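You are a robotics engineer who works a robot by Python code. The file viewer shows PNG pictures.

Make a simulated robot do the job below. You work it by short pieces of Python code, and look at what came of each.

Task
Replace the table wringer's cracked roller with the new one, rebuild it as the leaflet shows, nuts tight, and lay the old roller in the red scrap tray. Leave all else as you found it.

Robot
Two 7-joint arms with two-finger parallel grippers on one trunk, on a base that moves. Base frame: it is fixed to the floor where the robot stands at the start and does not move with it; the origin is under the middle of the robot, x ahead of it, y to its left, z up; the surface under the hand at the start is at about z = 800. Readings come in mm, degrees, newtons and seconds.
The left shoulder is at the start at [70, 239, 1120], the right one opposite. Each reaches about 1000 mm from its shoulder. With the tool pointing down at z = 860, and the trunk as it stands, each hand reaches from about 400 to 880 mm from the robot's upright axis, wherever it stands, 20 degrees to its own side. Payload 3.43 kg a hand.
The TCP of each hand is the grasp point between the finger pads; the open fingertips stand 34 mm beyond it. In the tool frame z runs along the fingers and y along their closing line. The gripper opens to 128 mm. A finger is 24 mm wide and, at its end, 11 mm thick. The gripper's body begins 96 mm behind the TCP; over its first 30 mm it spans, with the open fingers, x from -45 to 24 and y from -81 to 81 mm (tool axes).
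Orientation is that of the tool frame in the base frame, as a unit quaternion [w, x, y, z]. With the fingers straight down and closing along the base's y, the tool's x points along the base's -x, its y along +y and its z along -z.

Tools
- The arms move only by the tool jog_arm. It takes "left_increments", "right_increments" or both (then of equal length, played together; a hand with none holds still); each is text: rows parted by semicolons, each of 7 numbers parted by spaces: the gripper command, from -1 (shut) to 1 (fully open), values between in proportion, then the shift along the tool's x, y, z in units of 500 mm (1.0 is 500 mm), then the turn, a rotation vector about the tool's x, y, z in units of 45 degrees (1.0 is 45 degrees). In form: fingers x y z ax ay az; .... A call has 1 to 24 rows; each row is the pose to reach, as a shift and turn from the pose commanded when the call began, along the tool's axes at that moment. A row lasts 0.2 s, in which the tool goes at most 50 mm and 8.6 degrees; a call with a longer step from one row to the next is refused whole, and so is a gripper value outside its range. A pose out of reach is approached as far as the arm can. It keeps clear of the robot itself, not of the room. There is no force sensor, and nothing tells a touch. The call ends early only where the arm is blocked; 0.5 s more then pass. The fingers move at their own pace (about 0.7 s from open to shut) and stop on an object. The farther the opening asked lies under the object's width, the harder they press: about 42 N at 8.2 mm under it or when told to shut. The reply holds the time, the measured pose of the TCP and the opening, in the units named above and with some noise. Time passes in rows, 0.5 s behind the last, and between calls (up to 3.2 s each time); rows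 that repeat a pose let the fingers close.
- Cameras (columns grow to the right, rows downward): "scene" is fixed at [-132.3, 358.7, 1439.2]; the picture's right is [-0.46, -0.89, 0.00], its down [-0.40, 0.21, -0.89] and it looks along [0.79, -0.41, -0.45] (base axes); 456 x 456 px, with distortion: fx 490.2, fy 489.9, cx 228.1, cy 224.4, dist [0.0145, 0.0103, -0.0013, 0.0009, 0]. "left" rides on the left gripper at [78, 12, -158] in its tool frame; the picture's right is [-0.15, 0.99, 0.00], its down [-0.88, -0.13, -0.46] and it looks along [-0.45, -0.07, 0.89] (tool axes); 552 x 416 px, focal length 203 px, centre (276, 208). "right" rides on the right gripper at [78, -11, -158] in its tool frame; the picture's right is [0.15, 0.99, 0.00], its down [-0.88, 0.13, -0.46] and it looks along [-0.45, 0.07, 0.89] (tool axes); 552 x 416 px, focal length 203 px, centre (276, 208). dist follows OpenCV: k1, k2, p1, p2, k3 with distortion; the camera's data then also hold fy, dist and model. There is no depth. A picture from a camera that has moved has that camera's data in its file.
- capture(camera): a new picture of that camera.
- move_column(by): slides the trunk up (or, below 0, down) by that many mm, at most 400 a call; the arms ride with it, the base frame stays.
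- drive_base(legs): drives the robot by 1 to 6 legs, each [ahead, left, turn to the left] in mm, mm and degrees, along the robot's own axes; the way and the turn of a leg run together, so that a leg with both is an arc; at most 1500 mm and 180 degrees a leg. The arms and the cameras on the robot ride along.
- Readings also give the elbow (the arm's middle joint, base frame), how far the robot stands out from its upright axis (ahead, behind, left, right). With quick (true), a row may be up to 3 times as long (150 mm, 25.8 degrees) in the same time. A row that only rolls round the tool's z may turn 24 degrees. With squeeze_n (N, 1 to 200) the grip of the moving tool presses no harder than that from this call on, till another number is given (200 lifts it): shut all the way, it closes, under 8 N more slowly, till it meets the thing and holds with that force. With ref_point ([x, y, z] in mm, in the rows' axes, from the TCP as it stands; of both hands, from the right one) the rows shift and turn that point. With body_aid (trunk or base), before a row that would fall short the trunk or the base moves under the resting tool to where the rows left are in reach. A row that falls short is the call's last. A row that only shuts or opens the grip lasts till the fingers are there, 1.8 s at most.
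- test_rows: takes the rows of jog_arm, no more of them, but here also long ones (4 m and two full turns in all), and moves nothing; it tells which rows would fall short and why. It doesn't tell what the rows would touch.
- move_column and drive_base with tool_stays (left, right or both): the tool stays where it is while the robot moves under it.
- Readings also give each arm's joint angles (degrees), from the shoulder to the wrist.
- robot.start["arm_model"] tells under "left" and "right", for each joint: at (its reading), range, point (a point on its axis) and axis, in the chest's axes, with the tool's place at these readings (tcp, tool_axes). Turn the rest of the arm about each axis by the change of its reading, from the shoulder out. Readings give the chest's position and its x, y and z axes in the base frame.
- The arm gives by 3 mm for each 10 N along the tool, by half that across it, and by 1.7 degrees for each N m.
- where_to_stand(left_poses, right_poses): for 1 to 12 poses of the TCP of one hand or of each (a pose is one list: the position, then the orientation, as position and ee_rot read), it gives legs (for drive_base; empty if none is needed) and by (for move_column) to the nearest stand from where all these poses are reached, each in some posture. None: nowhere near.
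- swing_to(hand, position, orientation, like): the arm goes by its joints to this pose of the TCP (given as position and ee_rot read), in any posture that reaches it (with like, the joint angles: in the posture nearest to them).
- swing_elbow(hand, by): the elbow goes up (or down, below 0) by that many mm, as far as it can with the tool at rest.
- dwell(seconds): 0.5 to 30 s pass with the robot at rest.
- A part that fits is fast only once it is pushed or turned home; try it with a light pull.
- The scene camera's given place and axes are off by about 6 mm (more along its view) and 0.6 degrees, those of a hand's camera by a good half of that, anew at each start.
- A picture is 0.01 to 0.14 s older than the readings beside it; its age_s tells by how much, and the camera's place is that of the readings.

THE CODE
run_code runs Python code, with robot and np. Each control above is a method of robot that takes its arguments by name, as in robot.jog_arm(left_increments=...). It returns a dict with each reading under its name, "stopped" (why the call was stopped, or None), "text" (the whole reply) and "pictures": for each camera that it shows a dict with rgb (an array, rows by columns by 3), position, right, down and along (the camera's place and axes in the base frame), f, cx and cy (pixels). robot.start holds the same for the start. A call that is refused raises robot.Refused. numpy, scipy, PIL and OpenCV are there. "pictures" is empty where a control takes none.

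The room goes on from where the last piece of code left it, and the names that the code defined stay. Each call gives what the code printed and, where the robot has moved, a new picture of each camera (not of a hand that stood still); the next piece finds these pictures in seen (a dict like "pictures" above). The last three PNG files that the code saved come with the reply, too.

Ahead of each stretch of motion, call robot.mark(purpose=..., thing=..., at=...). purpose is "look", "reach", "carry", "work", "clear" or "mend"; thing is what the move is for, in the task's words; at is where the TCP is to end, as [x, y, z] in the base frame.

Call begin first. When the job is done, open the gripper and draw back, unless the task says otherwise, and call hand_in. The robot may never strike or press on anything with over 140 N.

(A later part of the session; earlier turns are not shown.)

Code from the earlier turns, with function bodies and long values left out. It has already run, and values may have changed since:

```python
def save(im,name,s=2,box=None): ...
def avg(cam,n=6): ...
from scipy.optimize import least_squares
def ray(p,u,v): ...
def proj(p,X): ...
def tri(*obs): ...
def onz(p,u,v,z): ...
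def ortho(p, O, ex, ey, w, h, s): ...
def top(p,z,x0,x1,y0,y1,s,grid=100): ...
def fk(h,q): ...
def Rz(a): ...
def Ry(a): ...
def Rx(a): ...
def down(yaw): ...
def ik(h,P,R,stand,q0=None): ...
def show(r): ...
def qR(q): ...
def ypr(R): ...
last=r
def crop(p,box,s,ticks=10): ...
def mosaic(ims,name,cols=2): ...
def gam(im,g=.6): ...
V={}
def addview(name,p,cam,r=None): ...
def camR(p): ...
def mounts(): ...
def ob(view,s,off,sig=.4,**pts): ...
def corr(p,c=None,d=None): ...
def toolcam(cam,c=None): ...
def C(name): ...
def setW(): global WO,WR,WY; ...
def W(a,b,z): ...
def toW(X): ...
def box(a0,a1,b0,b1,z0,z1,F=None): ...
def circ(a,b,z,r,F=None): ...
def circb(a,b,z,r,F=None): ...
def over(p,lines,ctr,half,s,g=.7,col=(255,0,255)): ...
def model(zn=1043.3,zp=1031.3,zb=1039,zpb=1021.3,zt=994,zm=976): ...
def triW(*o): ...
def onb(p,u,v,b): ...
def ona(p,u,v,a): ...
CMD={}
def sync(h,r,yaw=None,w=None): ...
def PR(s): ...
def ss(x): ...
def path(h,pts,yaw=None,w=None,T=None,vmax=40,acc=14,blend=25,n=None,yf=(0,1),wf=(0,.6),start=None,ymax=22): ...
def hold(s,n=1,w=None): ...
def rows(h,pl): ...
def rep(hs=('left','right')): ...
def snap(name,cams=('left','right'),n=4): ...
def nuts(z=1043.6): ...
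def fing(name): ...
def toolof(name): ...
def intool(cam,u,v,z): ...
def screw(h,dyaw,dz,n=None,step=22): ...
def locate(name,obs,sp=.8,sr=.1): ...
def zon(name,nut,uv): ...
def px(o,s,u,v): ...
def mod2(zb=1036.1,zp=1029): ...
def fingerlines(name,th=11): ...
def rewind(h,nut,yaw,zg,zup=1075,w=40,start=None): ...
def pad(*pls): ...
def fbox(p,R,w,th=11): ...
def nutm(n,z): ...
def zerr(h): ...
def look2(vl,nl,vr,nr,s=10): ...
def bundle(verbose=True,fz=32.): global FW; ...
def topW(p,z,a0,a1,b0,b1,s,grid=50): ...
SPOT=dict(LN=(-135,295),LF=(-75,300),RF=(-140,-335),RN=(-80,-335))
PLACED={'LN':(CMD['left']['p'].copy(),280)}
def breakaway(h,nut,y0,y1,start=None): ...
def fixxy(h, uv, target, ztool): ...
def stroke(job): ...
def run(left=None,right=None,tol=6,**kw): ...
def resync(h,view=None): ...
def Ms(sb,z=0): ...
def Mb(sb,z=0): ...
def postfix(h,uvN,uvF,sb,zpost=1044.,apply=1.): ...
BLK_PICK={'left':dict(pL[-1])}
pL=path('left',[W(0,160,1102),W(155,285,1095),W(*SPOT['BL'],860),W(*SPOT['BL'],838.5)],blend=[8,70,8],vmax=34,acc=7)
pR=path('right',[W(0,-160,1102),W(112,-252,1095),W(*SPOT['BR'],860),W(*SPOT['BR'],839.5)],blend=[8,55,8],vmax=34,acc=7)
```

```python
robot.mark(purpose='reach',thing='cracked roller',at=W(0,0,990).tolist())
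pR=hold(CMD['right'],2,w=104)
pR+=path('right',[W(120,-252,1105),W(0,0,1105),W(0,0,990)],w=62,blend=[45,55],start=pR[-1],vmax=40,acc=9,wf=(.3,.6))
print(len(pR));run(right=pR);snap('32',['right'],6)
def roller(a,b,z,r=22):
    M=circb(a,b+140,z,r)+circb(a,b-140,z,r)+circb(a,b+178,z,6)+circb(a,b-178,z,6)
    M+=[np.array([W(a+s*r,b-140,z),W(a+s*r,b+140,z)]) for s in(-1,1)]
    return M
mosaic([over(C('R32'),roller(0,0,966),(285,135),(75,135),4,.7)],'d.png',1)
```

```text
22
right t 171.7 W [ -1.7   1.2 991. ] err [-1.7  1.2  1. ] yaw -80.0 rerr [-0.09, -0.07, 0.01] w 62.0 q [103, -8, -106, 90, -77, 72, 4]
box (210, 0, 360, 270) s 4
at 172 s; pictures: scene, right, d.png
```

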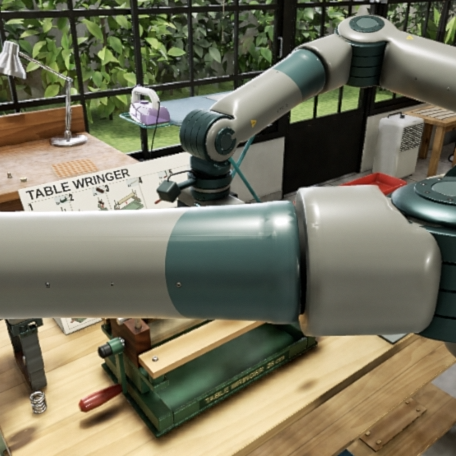

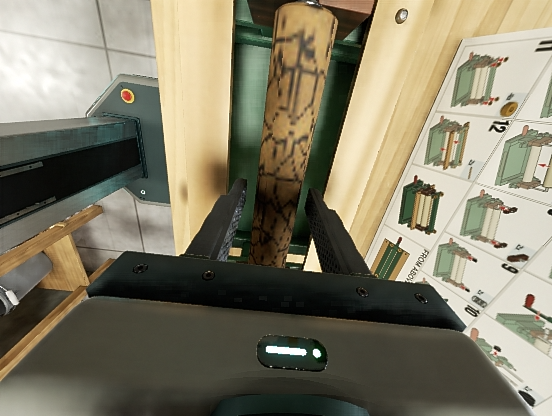

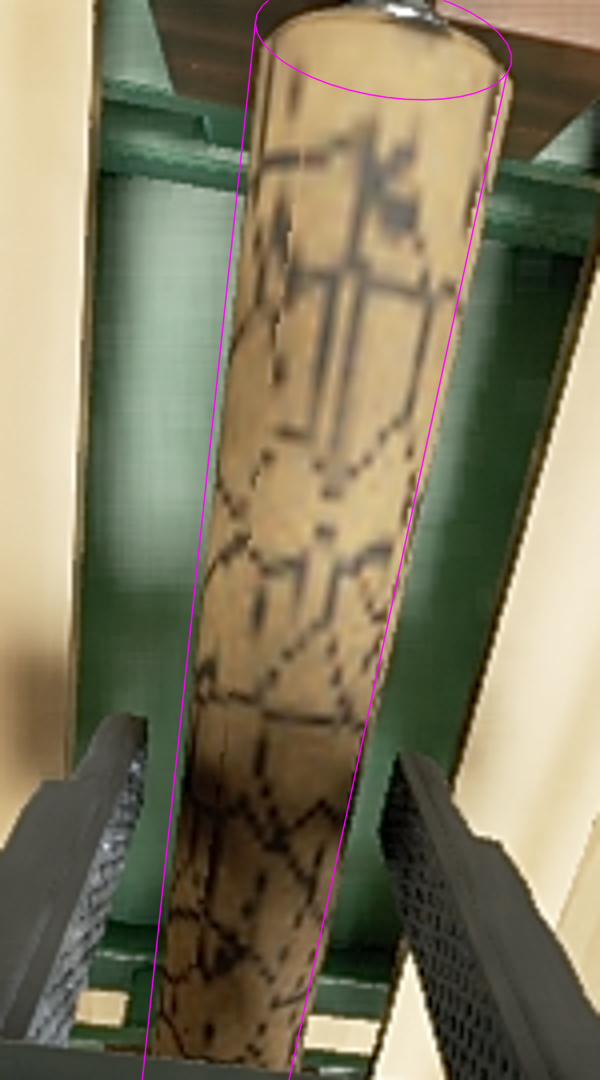

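```python
mosaic([topW(C('R26'),813,60,400,-950,-280,2.0),topW(C('R25'),813,60,230,-560,-300,3.0,grid=20)],'d.png',1)
M=roller(115,-524,830)
mosaic([over(C('R25'),M,(425,110),(75,105),4,.8),over(C('R16'),M,(470,90),(82,70),5,.8)],'e.png',2)
```

```text
box (350, 5, 500, 215) s 4
box (388, 20, 552, 160) s 5
at 172 s; pictures: d.png, e.png
```

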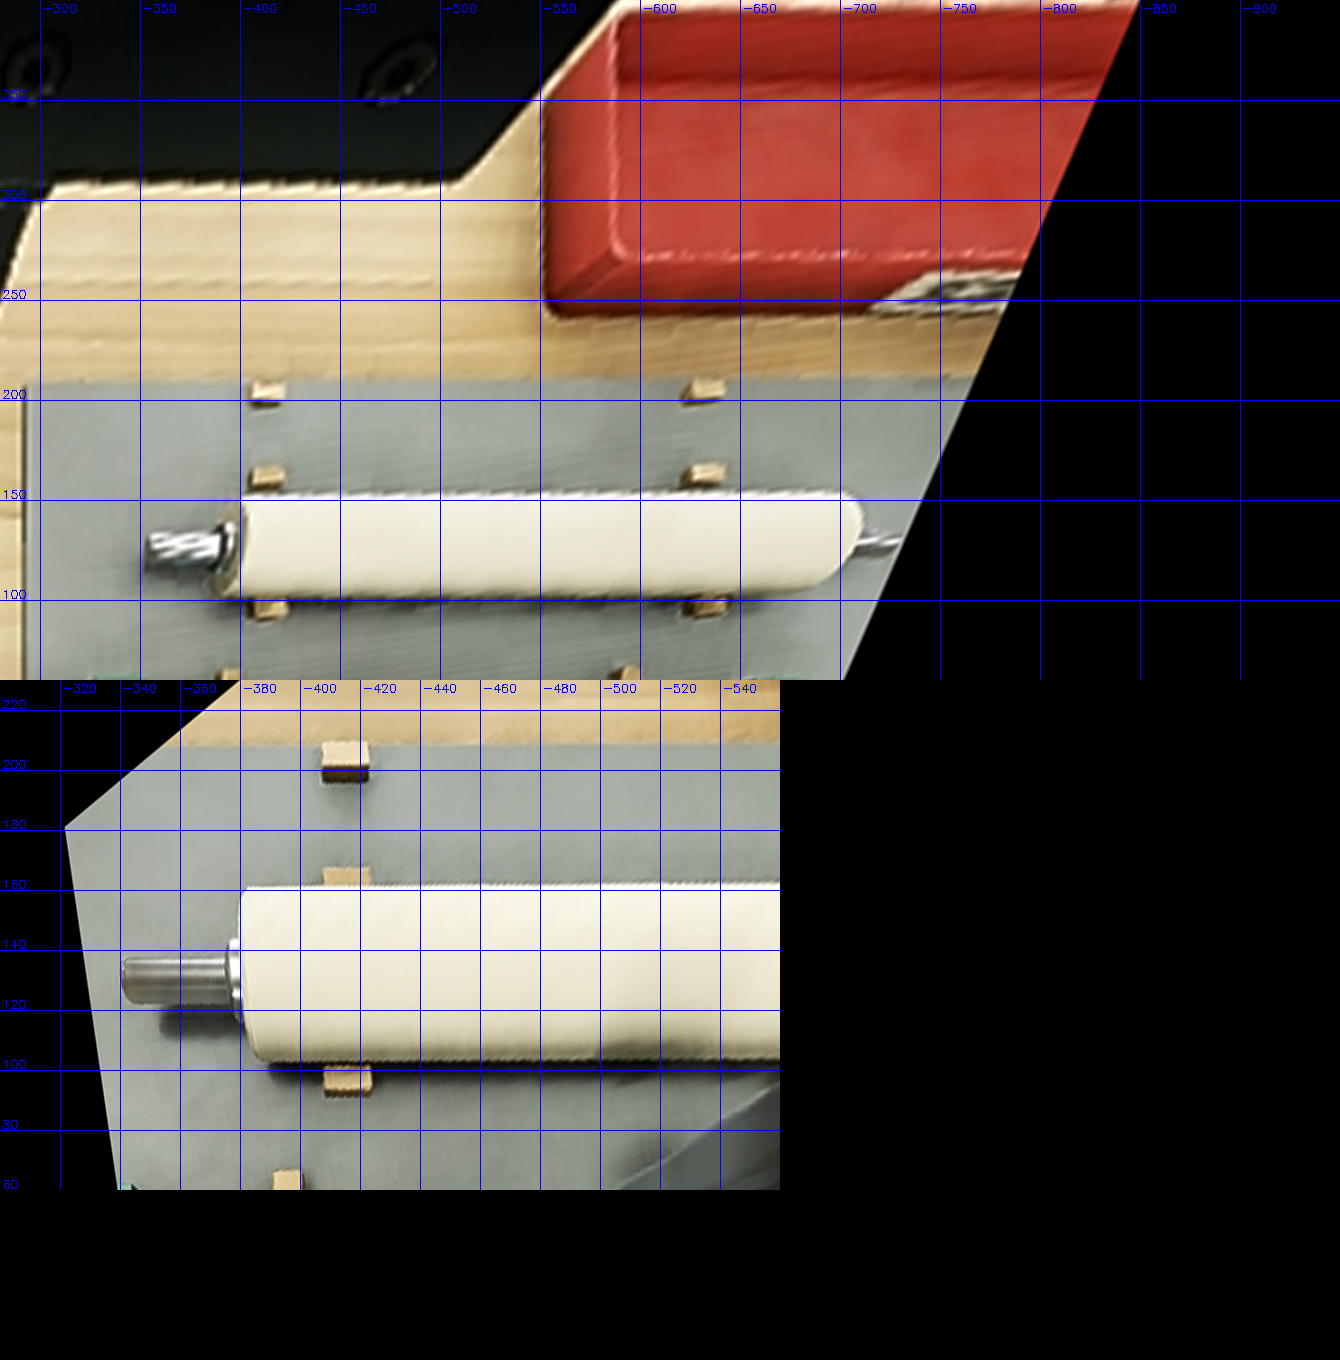

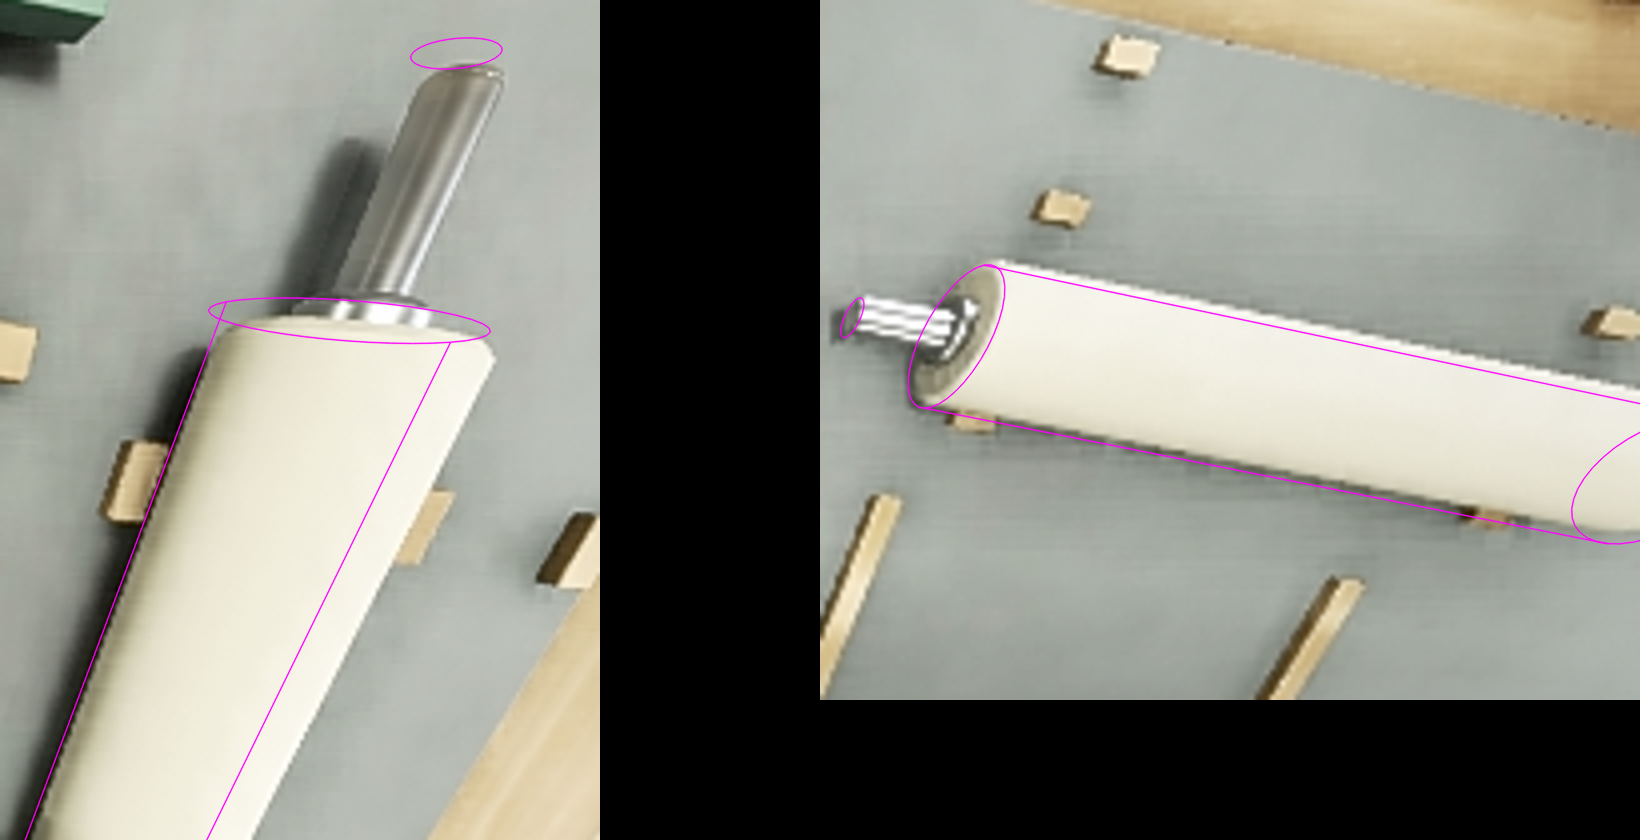

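```python
robot.mark(purpose='carry',thing='cracked roller out to the empty cradle',at=W(183.5,-524.5,853).tolist())
CMD['right']['p']=CMD['right']['p']+WR@[-1.2,.5,0]
pR=path('right',[W(0,0,990)],n=1);pR+=hold(pR[-1],3,w=0);ROL_PICK=dict(pR[-1])
pR+=path('right',[W(0,0,1025)],start=pR[-1],acc=4,vmax=10)
run(right=pR);print(zerr('right'));snap('33',['right'],8)
assert 38<last['right_grip_width']<47 and abs(zerr('right'))<4
pR=path('right',[W(0,0,1108),W(170,-500,1100),W(183.5,-524.5,880),W(183.5,-524.5,853.5)],blend=[25,80,10],vmax=40,acc=8)
print(len(pR));run(right=pR);print(zerr('right'));snap('34',['right'],6)
mosaic([gam(crop(V['R33'],(240,0,380,120),5),.7),over(C('R34'),roller(116.5,-524.5,829.5),(250,130),(130,130),3,.8)],'d.png',2)
```

```text
right t 174.2 W [   2.    -1.2 1026.2] err [ 2.  -1.2  1.2] yaw -80.0 rerr [-0.24, 0.1, -0.06] w 43.2 q [106, -7, -104, 90, -74, 74, 3]
0.299077173218393
26
right t 178.0 W [ 109.  -320.3 1103.9] err [-0.1  0.4  1. ] yaw -80.0 rerr [-0.15, 0.18, -0.06] w 43.2 q [111, 32, -104, 99, -73, 84, -25]
right t 181.2 W [ 184.7 -526.3  856. ] err [ 1.2 -1.8  2.5] yaw -80.0 rerr [0.18, 0.15, 0.01] w 43.2 q [89, 43, -112, 79, -86, 68, -54]
1.6291583318893572
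box (120, 0, 380, 260) s 3
at 181 s; pictures: scene, right, d.png
```

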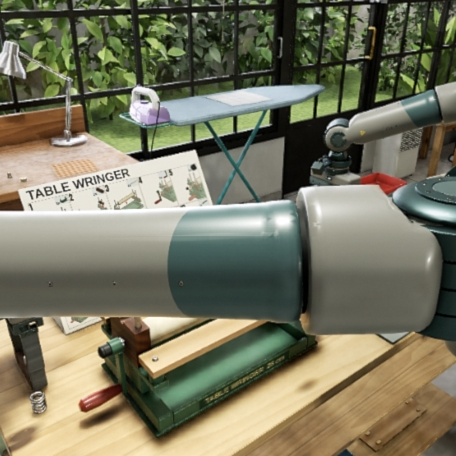

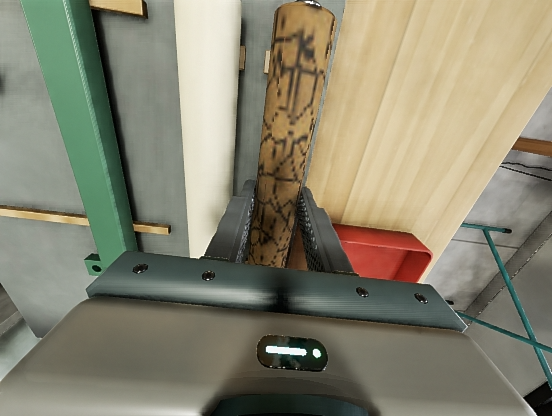

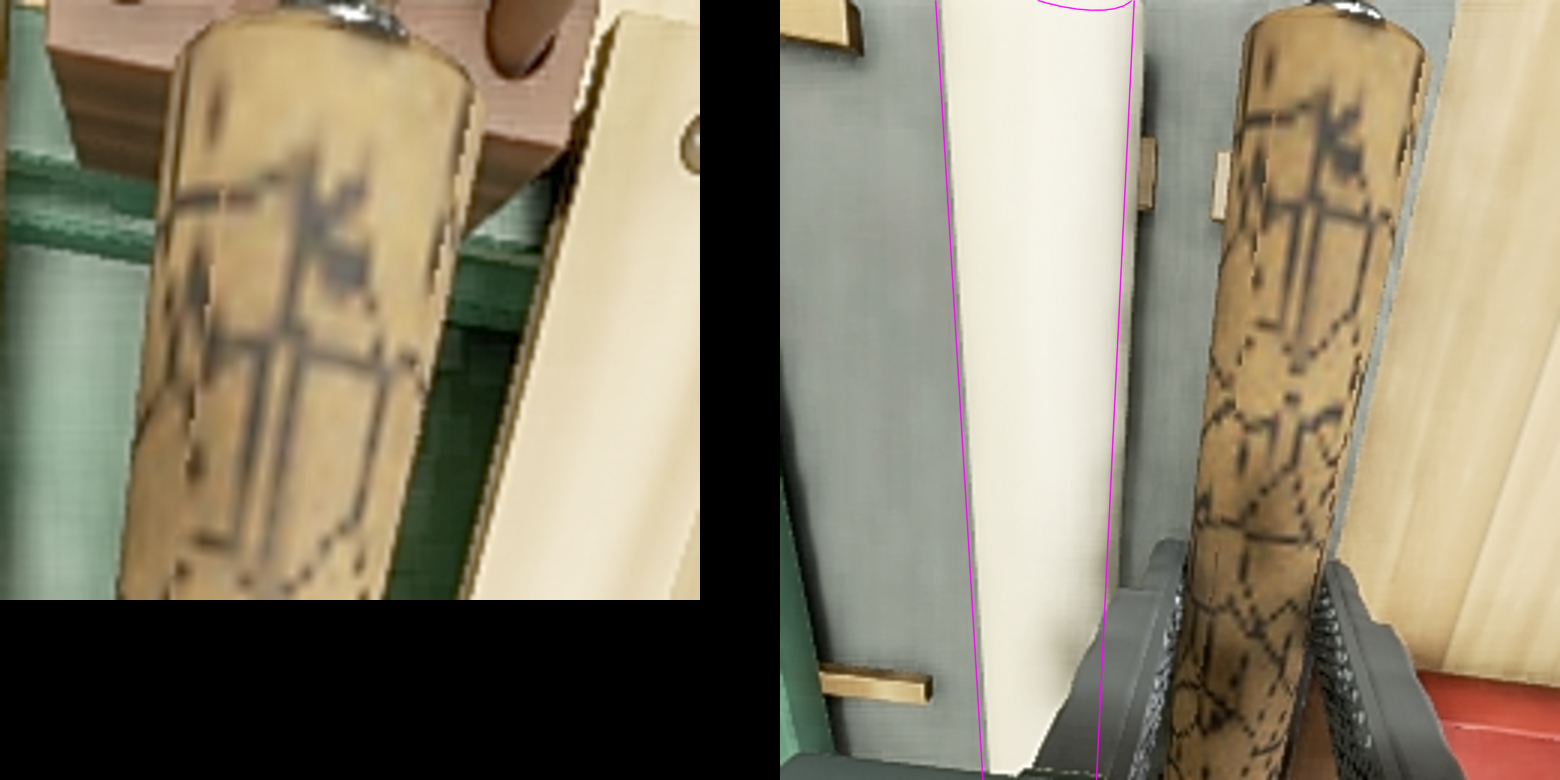

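```python
OLD_DOWN=dict(CMD['right'])
robot.mark(purpose='reach',thing='new roller',at=W(117,-524,855).tolist())
pR=hold(CMD['right'],2,w=54)
pR+=path('right',[W(183.5,-524.5,905),W(117,-524,905),W(117,-524,855)],blend=[14,14],start=pR[-1],vmax=22,acc=7)
run(right=pR);snap('35',['right'],8)
def rolfit(view):
    # model roller in tool frame
    pass
tc=toolcam('right')
def toolover(view,cam,lines,ctr,half,s,g=.7):
    p=dict(toolcam(cam));p['rgb']=V[view]['rgb'];return over(p,lines,ctr,half,s,g)
def rolT(x=0,y=0,z=24,r=22,L=138):
    t=np.linspace(np.pi,2*np.pi,30)
    return [np.array([[x+L,y+r*np.cos(a),z+r*np.sin(a)] for a in t])]+[np.array([[x+L,y+s*r,z],[x-100,y+s*r,z]]) for s in(-1,1)]
mosaic([toolover(v,'right',rolT(),(300,130),(60,130),4) for v in('R33','R35')],'d.png',2)
mosaic([toolover(v,'right',rolT(),(305,20),(40,20),12) for v in('R33','R35')],'e.png',1)
```

```text
right t 184.5 W [ 119.4 -525.   856. ] err [ 2.4 -1.   1. ] yaw -80.0 rerr [0.07, -0.09, 0.1] w 54.2 q [91, 50, -114, 95, -92, 66, -45]
box (240, 0, 360, 260) s 4
box (240, 0, 360, 260) s 4
box (265, 0, 345, 40) s 12
box (265, 0, 345, 40) s 12
at 184 s; pictures: scene, right, d.png, e.png
```

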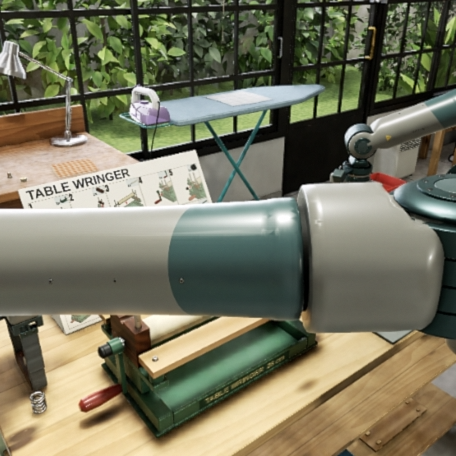

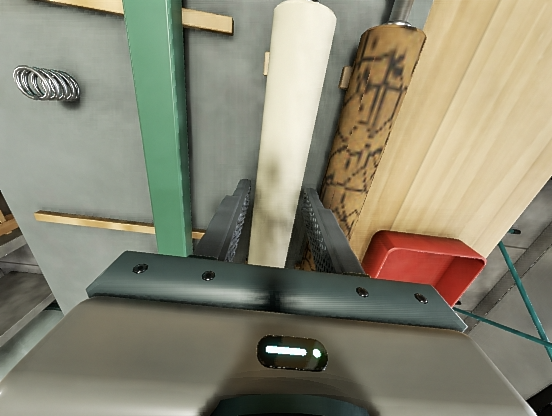

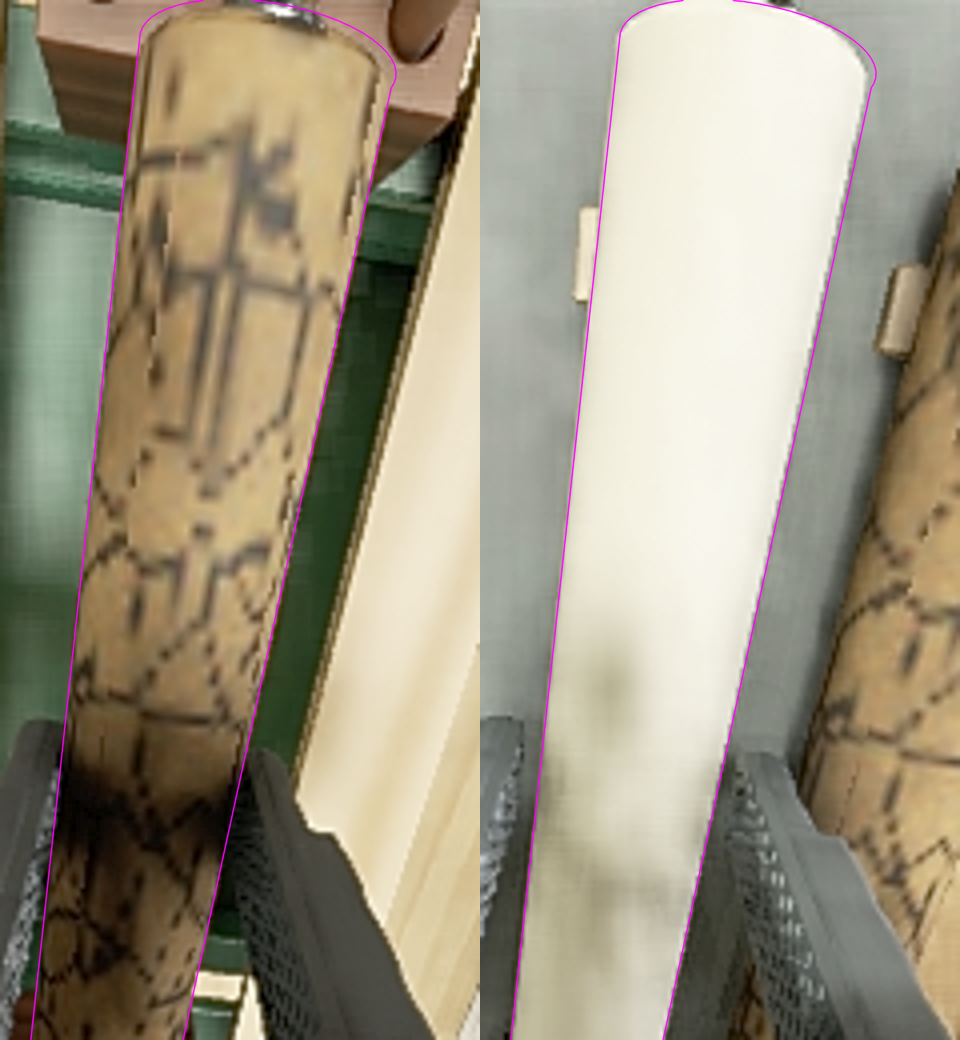

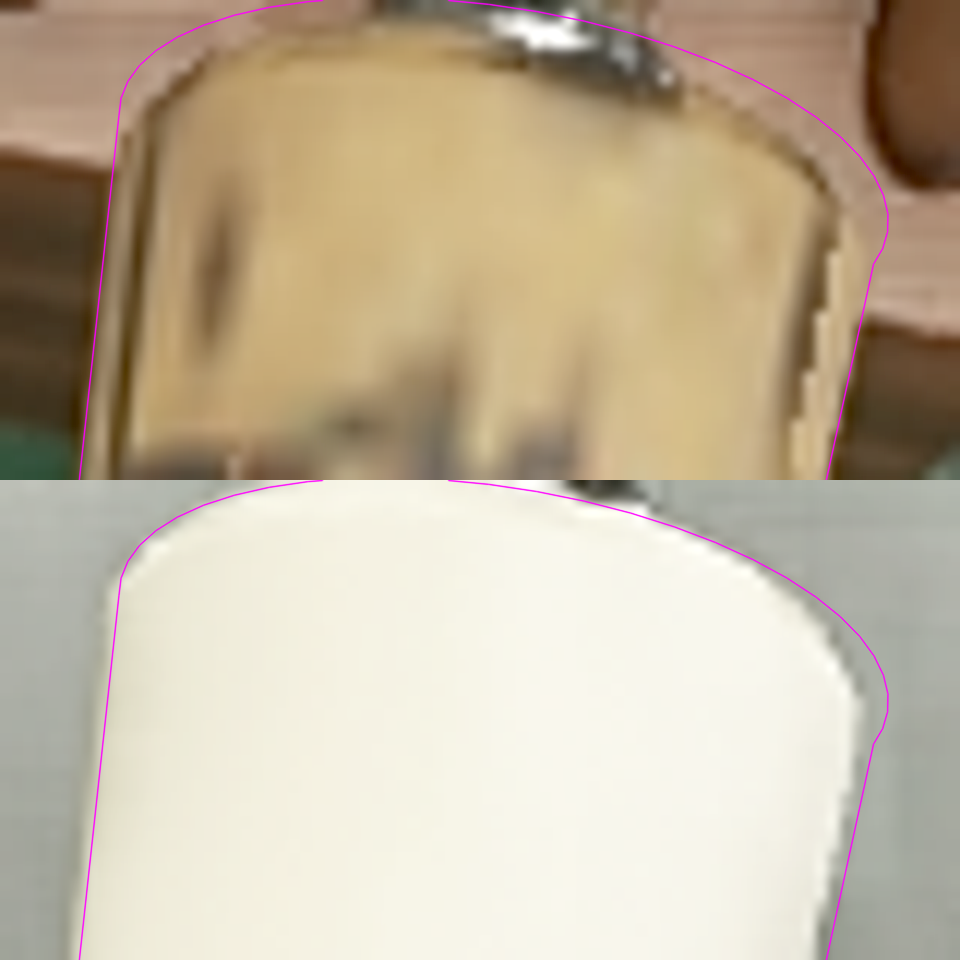

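```python
pR=path('right',[W(116.4,-522.4,854.5)],n=1);pR+=hold(pR[-1],3,w=0)
pR+=path('right',[W(116.4,-522.4,885)],start=pR[-1],acc=7,vmax=15)
robot.mark(purpose='carry',thing='new roller into the wringer',at=W(0,0,990).tolist())
run(right=pR,quiet=True);print(last['right_grip_width']);assert 38<last['right_grip_width']<47
pR=path('right',[W(116.4,-500,1105),W(0,-200,1108),W(0,0,1108),W(0,0,1006)],blend=[80,60,35],vmax=44,acc=9)
pL=path('left',[W(165,285,900),W(150,285,1090),W(0,275,1100)],blend=[20,70],vmax=30,acc=6,n=len(pR)-3)
print(len(pR),len(pL))
run(pL,pR);snap('36',n=8)
M=roller(0,0,982)+box(-44,44,148,172,940,966)+[np.array([W(s*6,148,966),W(s*6,172,966)]) for s in(-1,1)]
mosaic([over(C('L36'),M,W(0,155,975),(50,40),8,.7),toolover('R36','right',rolT(),(305,40),(50,40),8)],'d.png',2)
```

```text
43.6
24 21
left t 193.9 W [  -1.   275.4 1099.9] err [-1.   0.4 -0.1] yaw 100.0 rerr [-0.13, 0.34, -0.15] w 86.9 q [115, 73, -104, 113, -79, 96, -50]
right t 193.9 W [   0.6    0.4 1006.2] err [0.6 0.4 0.2] yaw -80.0 rerr [-0.09, -0.07, 0.1] w 43.6 q [105, -7, -106, 90, -75, 73, 3]
box (210, 17, 310, 97) s 8
box (255, 0, 355, 80) s 8
at 194 s; pictures: scene, right, left, d.png
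```

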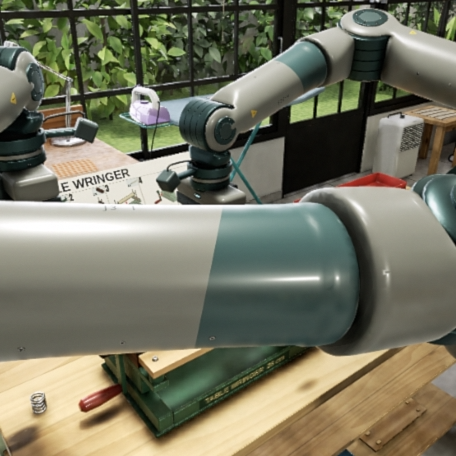

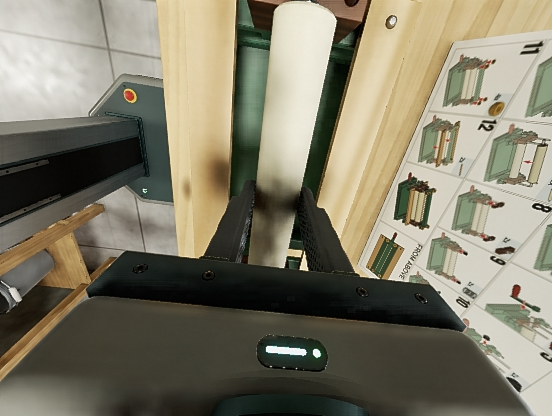

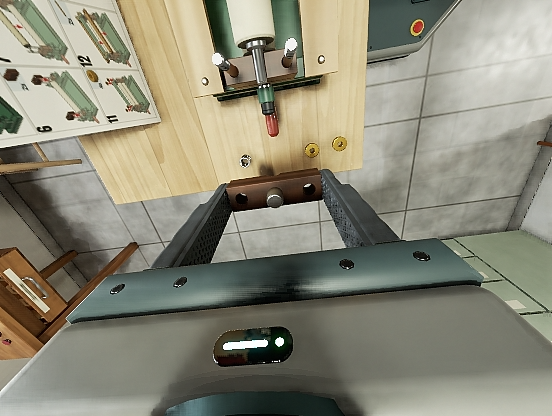

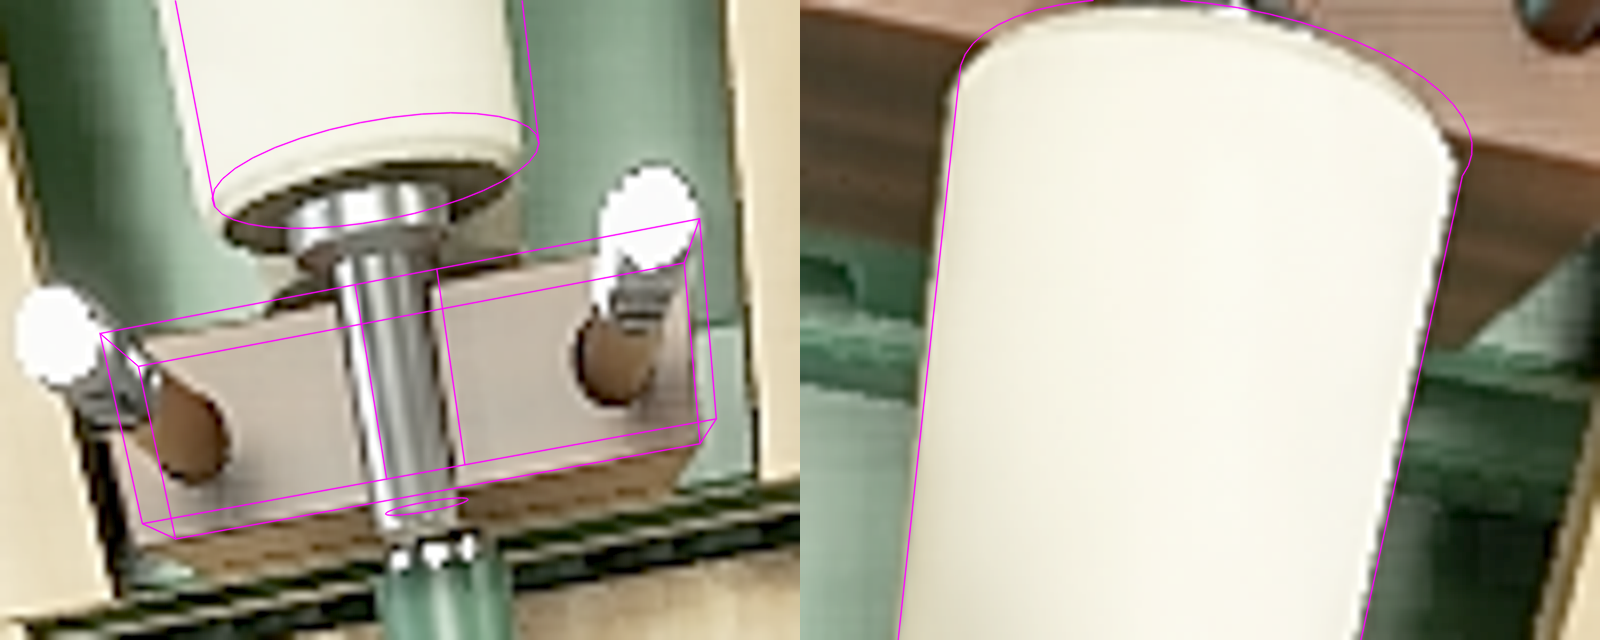

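```python
pR=path('right',[W(0,-.4,988)],acc=3,vmax=6)
run(right=pR);print(zerr('right'));snap('37',n=8)
mosaic([gam(crop(V['L37'],(200,20,330,100),7),.7),gam(crop(V['R37'],(240,0,420,80),5),.7),gam(crop(V['R37'],(220,200,340,280),7),.7),gam(crop(V['R32'],(240,0,420,80),5),.7)],'d.png',2)
```

```text
right t 195.2 W [ -1.5  -0.1 992. ] err [-1.5  0.3  4. ] yaw -80.0 rerr [-0.09, -0.07, 0.01] w 43.6 q [104, -7, -106, 90, -76, 72, 4]
3.9673597251476167
at 195 s; pictures: scene, right, d.png
```

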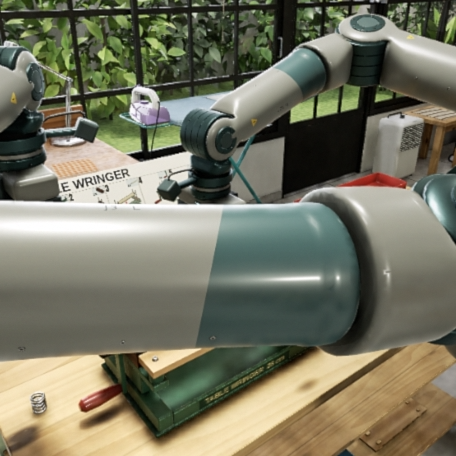

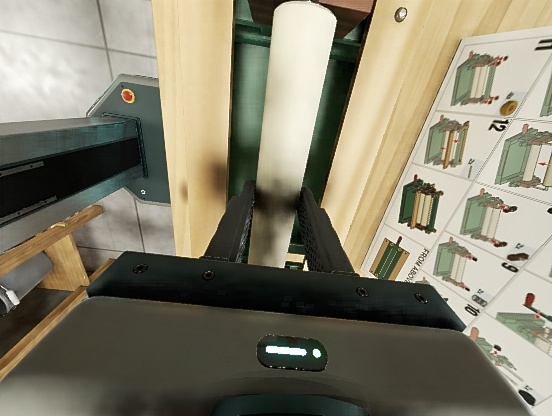

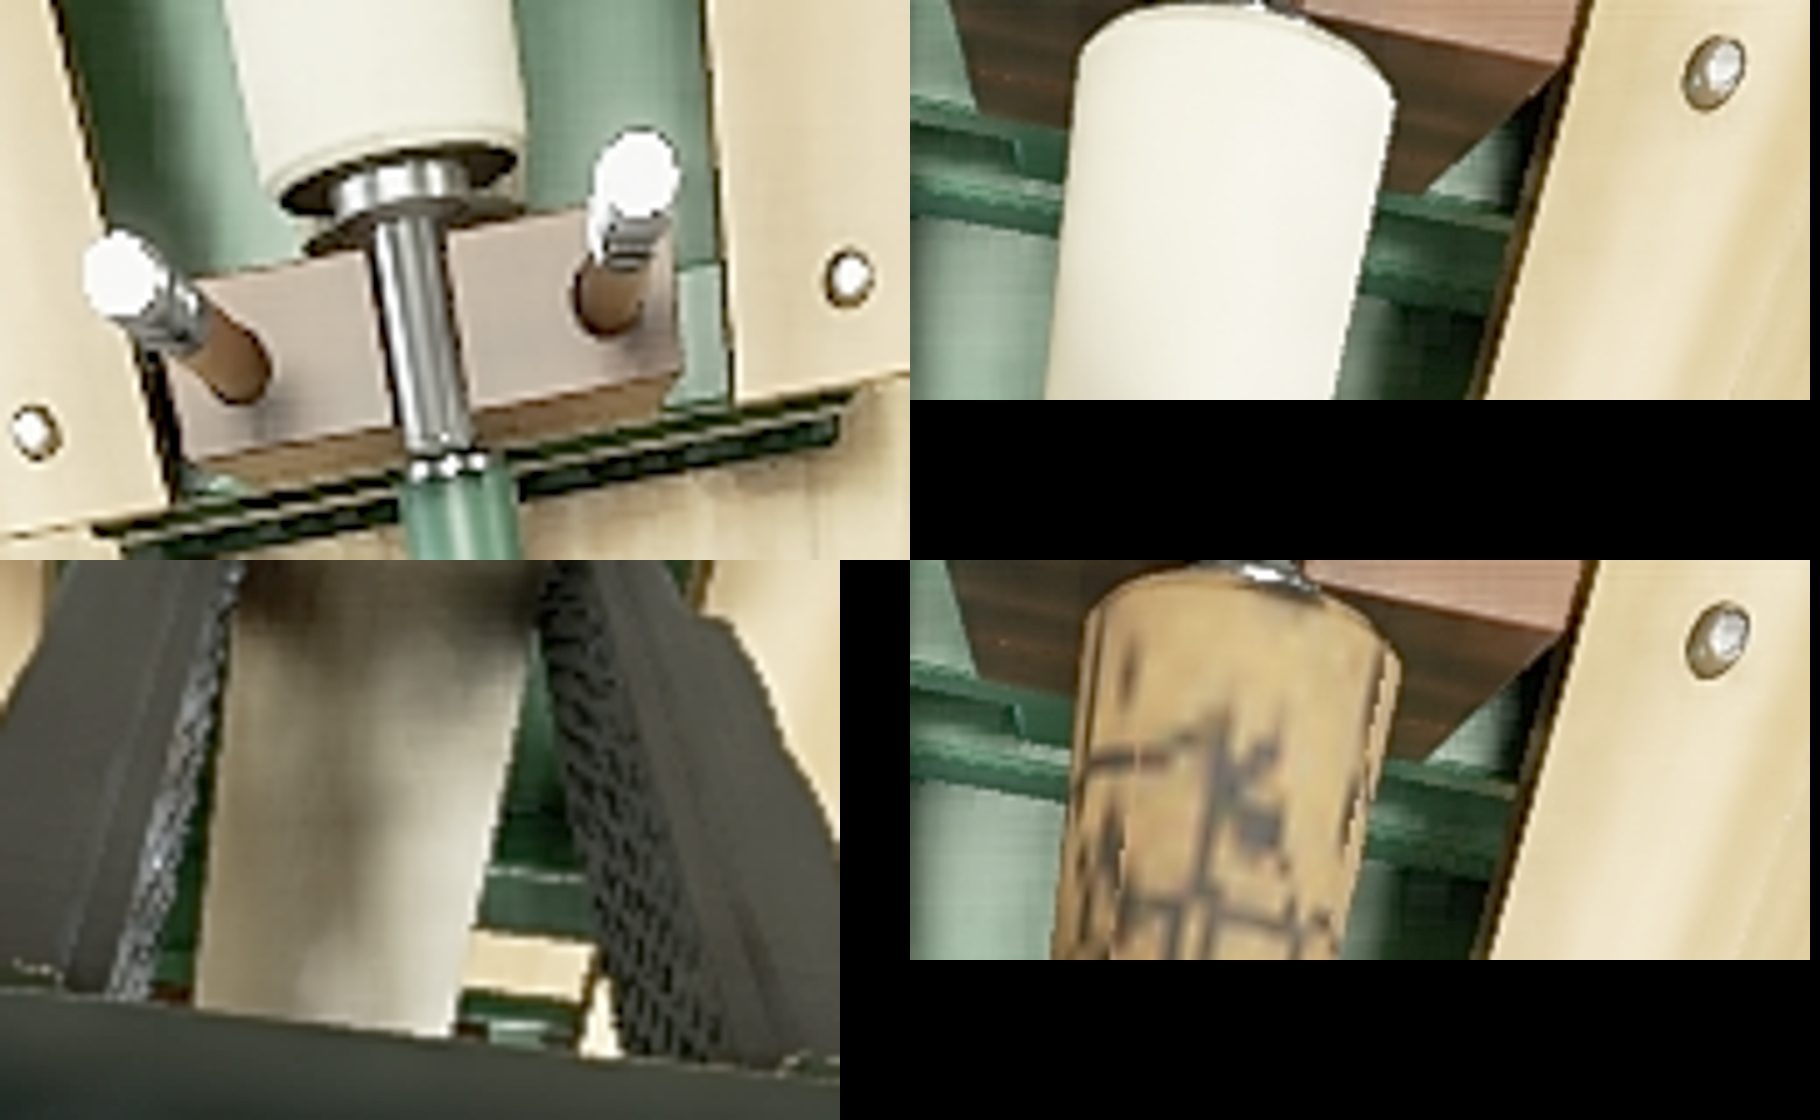

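```python
robot.mark(purpose='reach',thing='top bearing block (right)',at=PLACED['BR'][0].tolist())
pR=hold(CMD['right'],2,w=62)
pR+=path('right',[W(0,0,1105),W(120,-252,1105),PLACED['BR'][0]+[0,0,1.2]+WR@[1.2,-.5,0]],w=104,blend=[55,45],start=pR[-1],vmax=42,acc=9,wf=(.3,.6))
pL=hold(CMD['left'],10)+path('left',[W(0,185,1090)],acc=5)
print(len(pR));run(pL,pR);snap('38',n=8)
mosaic([gam(crop(V['L38'],(215,130,335,215),10),.6),gam(crop(V['R38'],(200,160,350,230),7),.6)],'d.png',1)
```

```text
22
left t 200.3 W [   0.1  185.3 1089.1] err [ 0.1  0.3 -0.9] yaw 100.0 rerr [-0.13, 0.34, -0.15] w 86.9 q [113, 64, -104, 120, -78, 91, -36]
right t 200.3 W [ 121.9 -252.7  842.3] err [ 0.7 -0.2  1.6] yaw -80.0 rerr [-0.34, -0.13, 0.01] w 103.5 q [90, 20, -114, 90, -91, 66, -19]
at 200 s; pictures: scene, right, left, d.png
```

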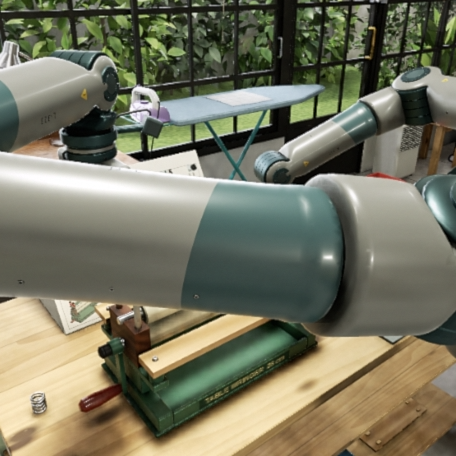

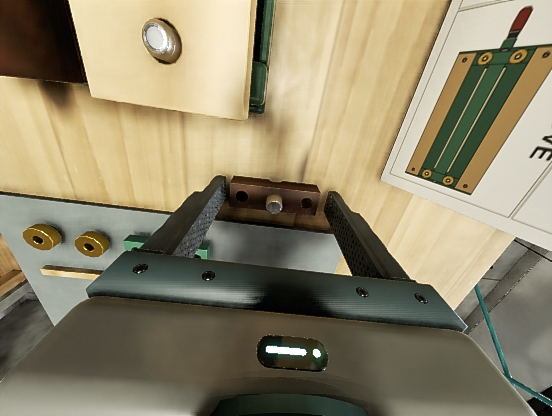

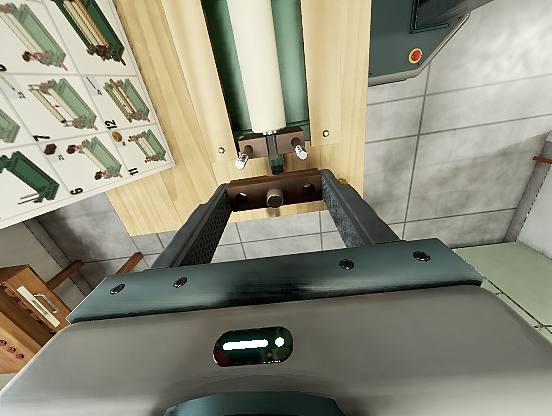

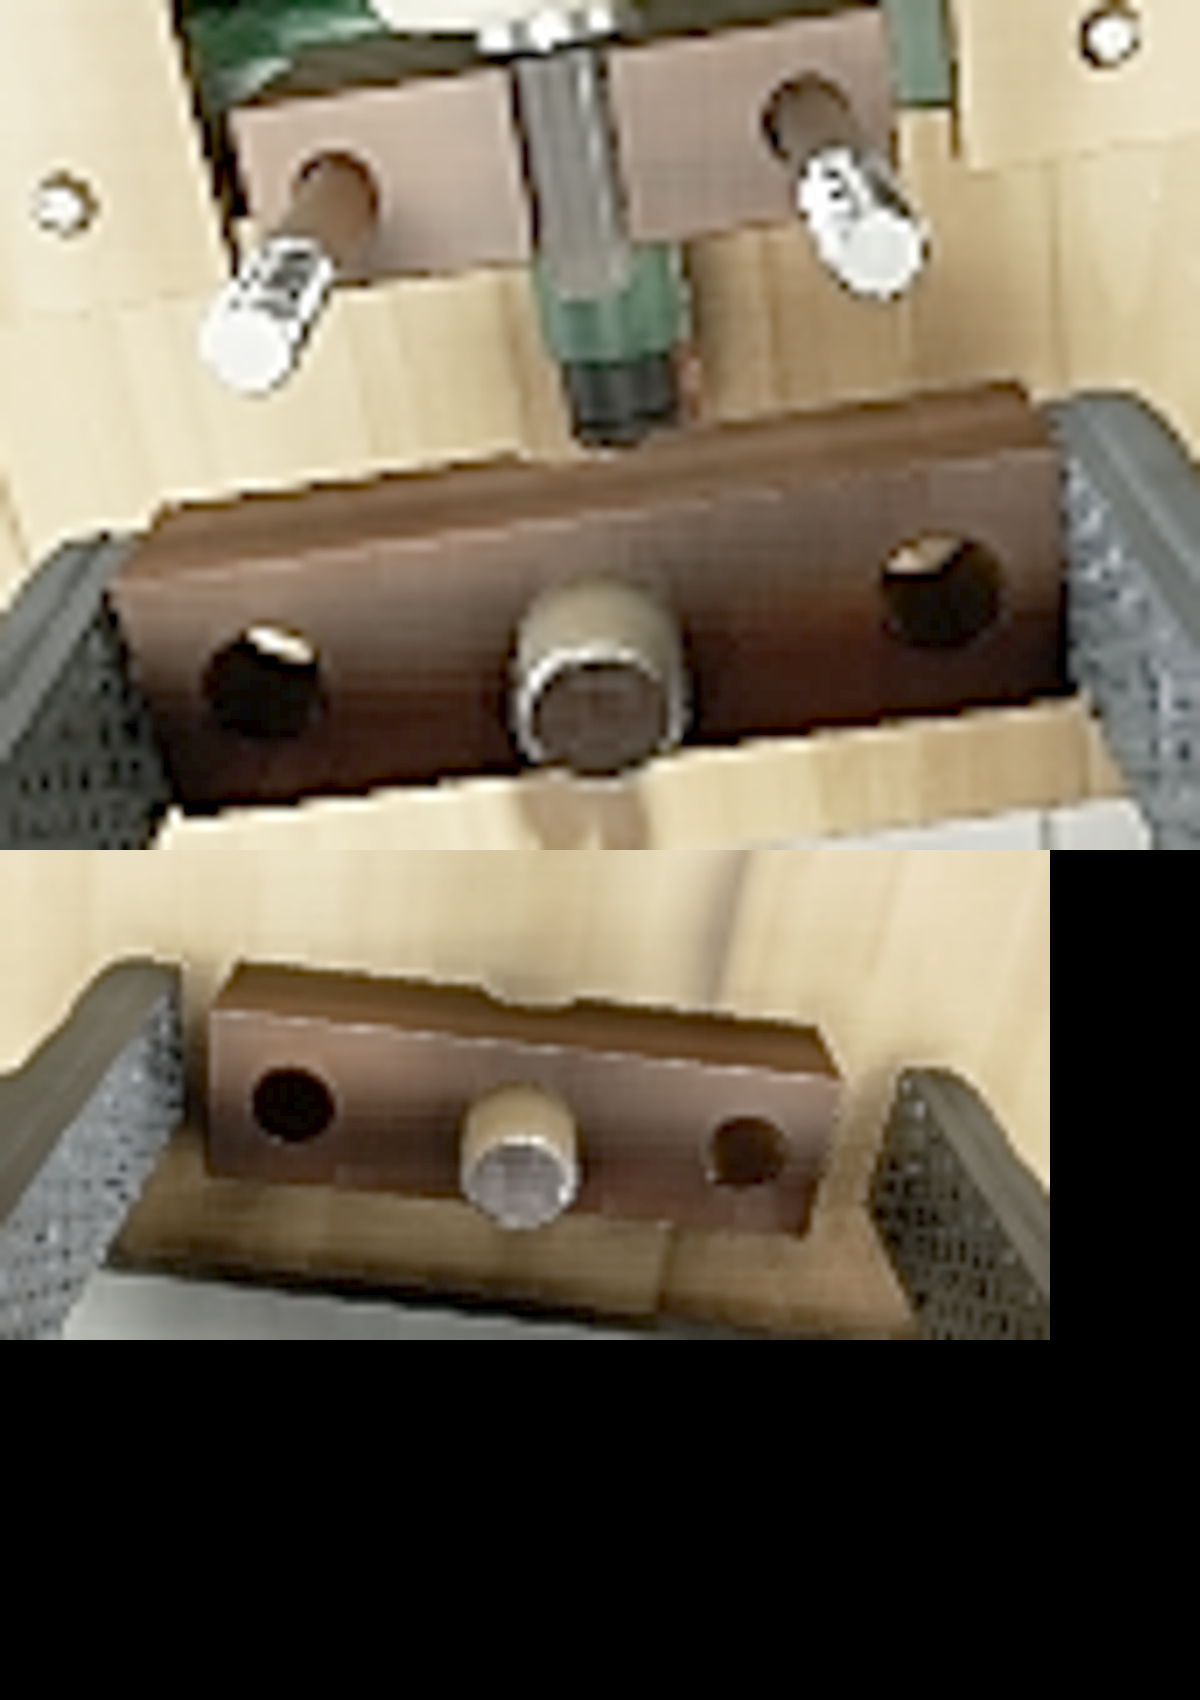

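```python
def pair(h,uvA,uvB,z):
    A=intool(h,*uvA,z);B=intool(h,*uvB,z);d=B-A
    zf=least_squares(lambda q:np.linalg.norm(intool(h,*uvA,q[0])-intool(h,*uvB,q[0]))-64,[z]).x[0]
    print(' mid',np.round((A+B)/2,2).tolist(),'len %.2f ang %.2f z from len %.1f'%(np.linalg.norm(d),np.degrees(np.arctan2(d[0],d[1])),zf))
    return (A+B)/2,np.degrees(np.arctan2(d[0],d[1]))
mp,ap=pair('left',(240.2,164.5),(302.6,154.9),45.5);mh,ah=pair('left',(241.4,198.5),(309.3,189.1),16)
print('L29');pair('left',(242.1,198.7),(309.1,189.1),16)
print('R30');pair('right',(243.6,197.6),(308.9,206),16);print('R38');pair('right',(241.9,196.3),(306.9,203.3),17)
d=PR(CMD['left'])@np.r_[(mp-mh)[:2],0];print(toW(CMD['left']['p']+d),toW(BLK_PICK['left']['p']))
```

```text
mid [25.18, -0.25, 45.5] len 63.24 ang 0.24 z from len 47.9
 mid [0.46, 0.21, 16.0] len 63.55 ang 0.10 z from len 17.2
L29
 mid [0.32, 0.42, 16.0] len 62.77 ang 0.39 z from len 19.4
R30
 mid [-0.6, -0.25, 16.0] len 63.13 ang 0.29 z from len 18.4
R38
 mid [0.77, -2.3, 17.0] len 62.66 ang 1.63 z from len 20.8
[   0.5  160.3 1090. ] [   0.  160. 1004.]
at 200 s; pictures: none, as the robot has not moved
```

```python
robot.mark(purpose='carry',thing='top bearing blocks onto the posts',at=W(0,160,1004).tolist())
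pL=hold(CMD['left'],7)+path('left',[W(.3,160.2,1089),W(.3,160.2,1069)],blend=3,acc=3,vmax=6,n=14)
pR=path('right',[CMD['right']['p']+WR@[-1.8,1.,-1]],n=1);pR+=hold(pR[-1],3,w=70)
pR+=path('right',[W(120,-252,1098),W(0,-185,1096),W(0,-185,1090)],blend=[40,4],start=pR[-1],vmax=38,acc=8)
print(len(pL),len(pR));run(pL,pR,tol=20);print(zerr('left'));snap('39',n=8)
mosaic([gam(crop(V['L39'],(215,150,335,220),8),.6),gam(crop(V['R39'],(220,130,340,220),10),.6)],'d.png',1)
```

```text
21 19
left t 205.0 W [  -1.2  159.3 1067.8] err [-1.5 -0.9 -1.2] yaw 100.0 rerr [-0.22, 0.26, -0.15] w 86.9 q [110, 62, -104, 121, -80, 89, -32]
right t 205.0 W [   0.5 -185.6 1090.5] err [ 0.5 -0.6  0.5] yaw -80.0 rerr [-0.15, 0.18, -0.15] w 86.9 q [112, 18, -102, 112, -72, 78, 0]
-0.5883885216273939
at 205 s; pictures: scene, right, left, d.png
```

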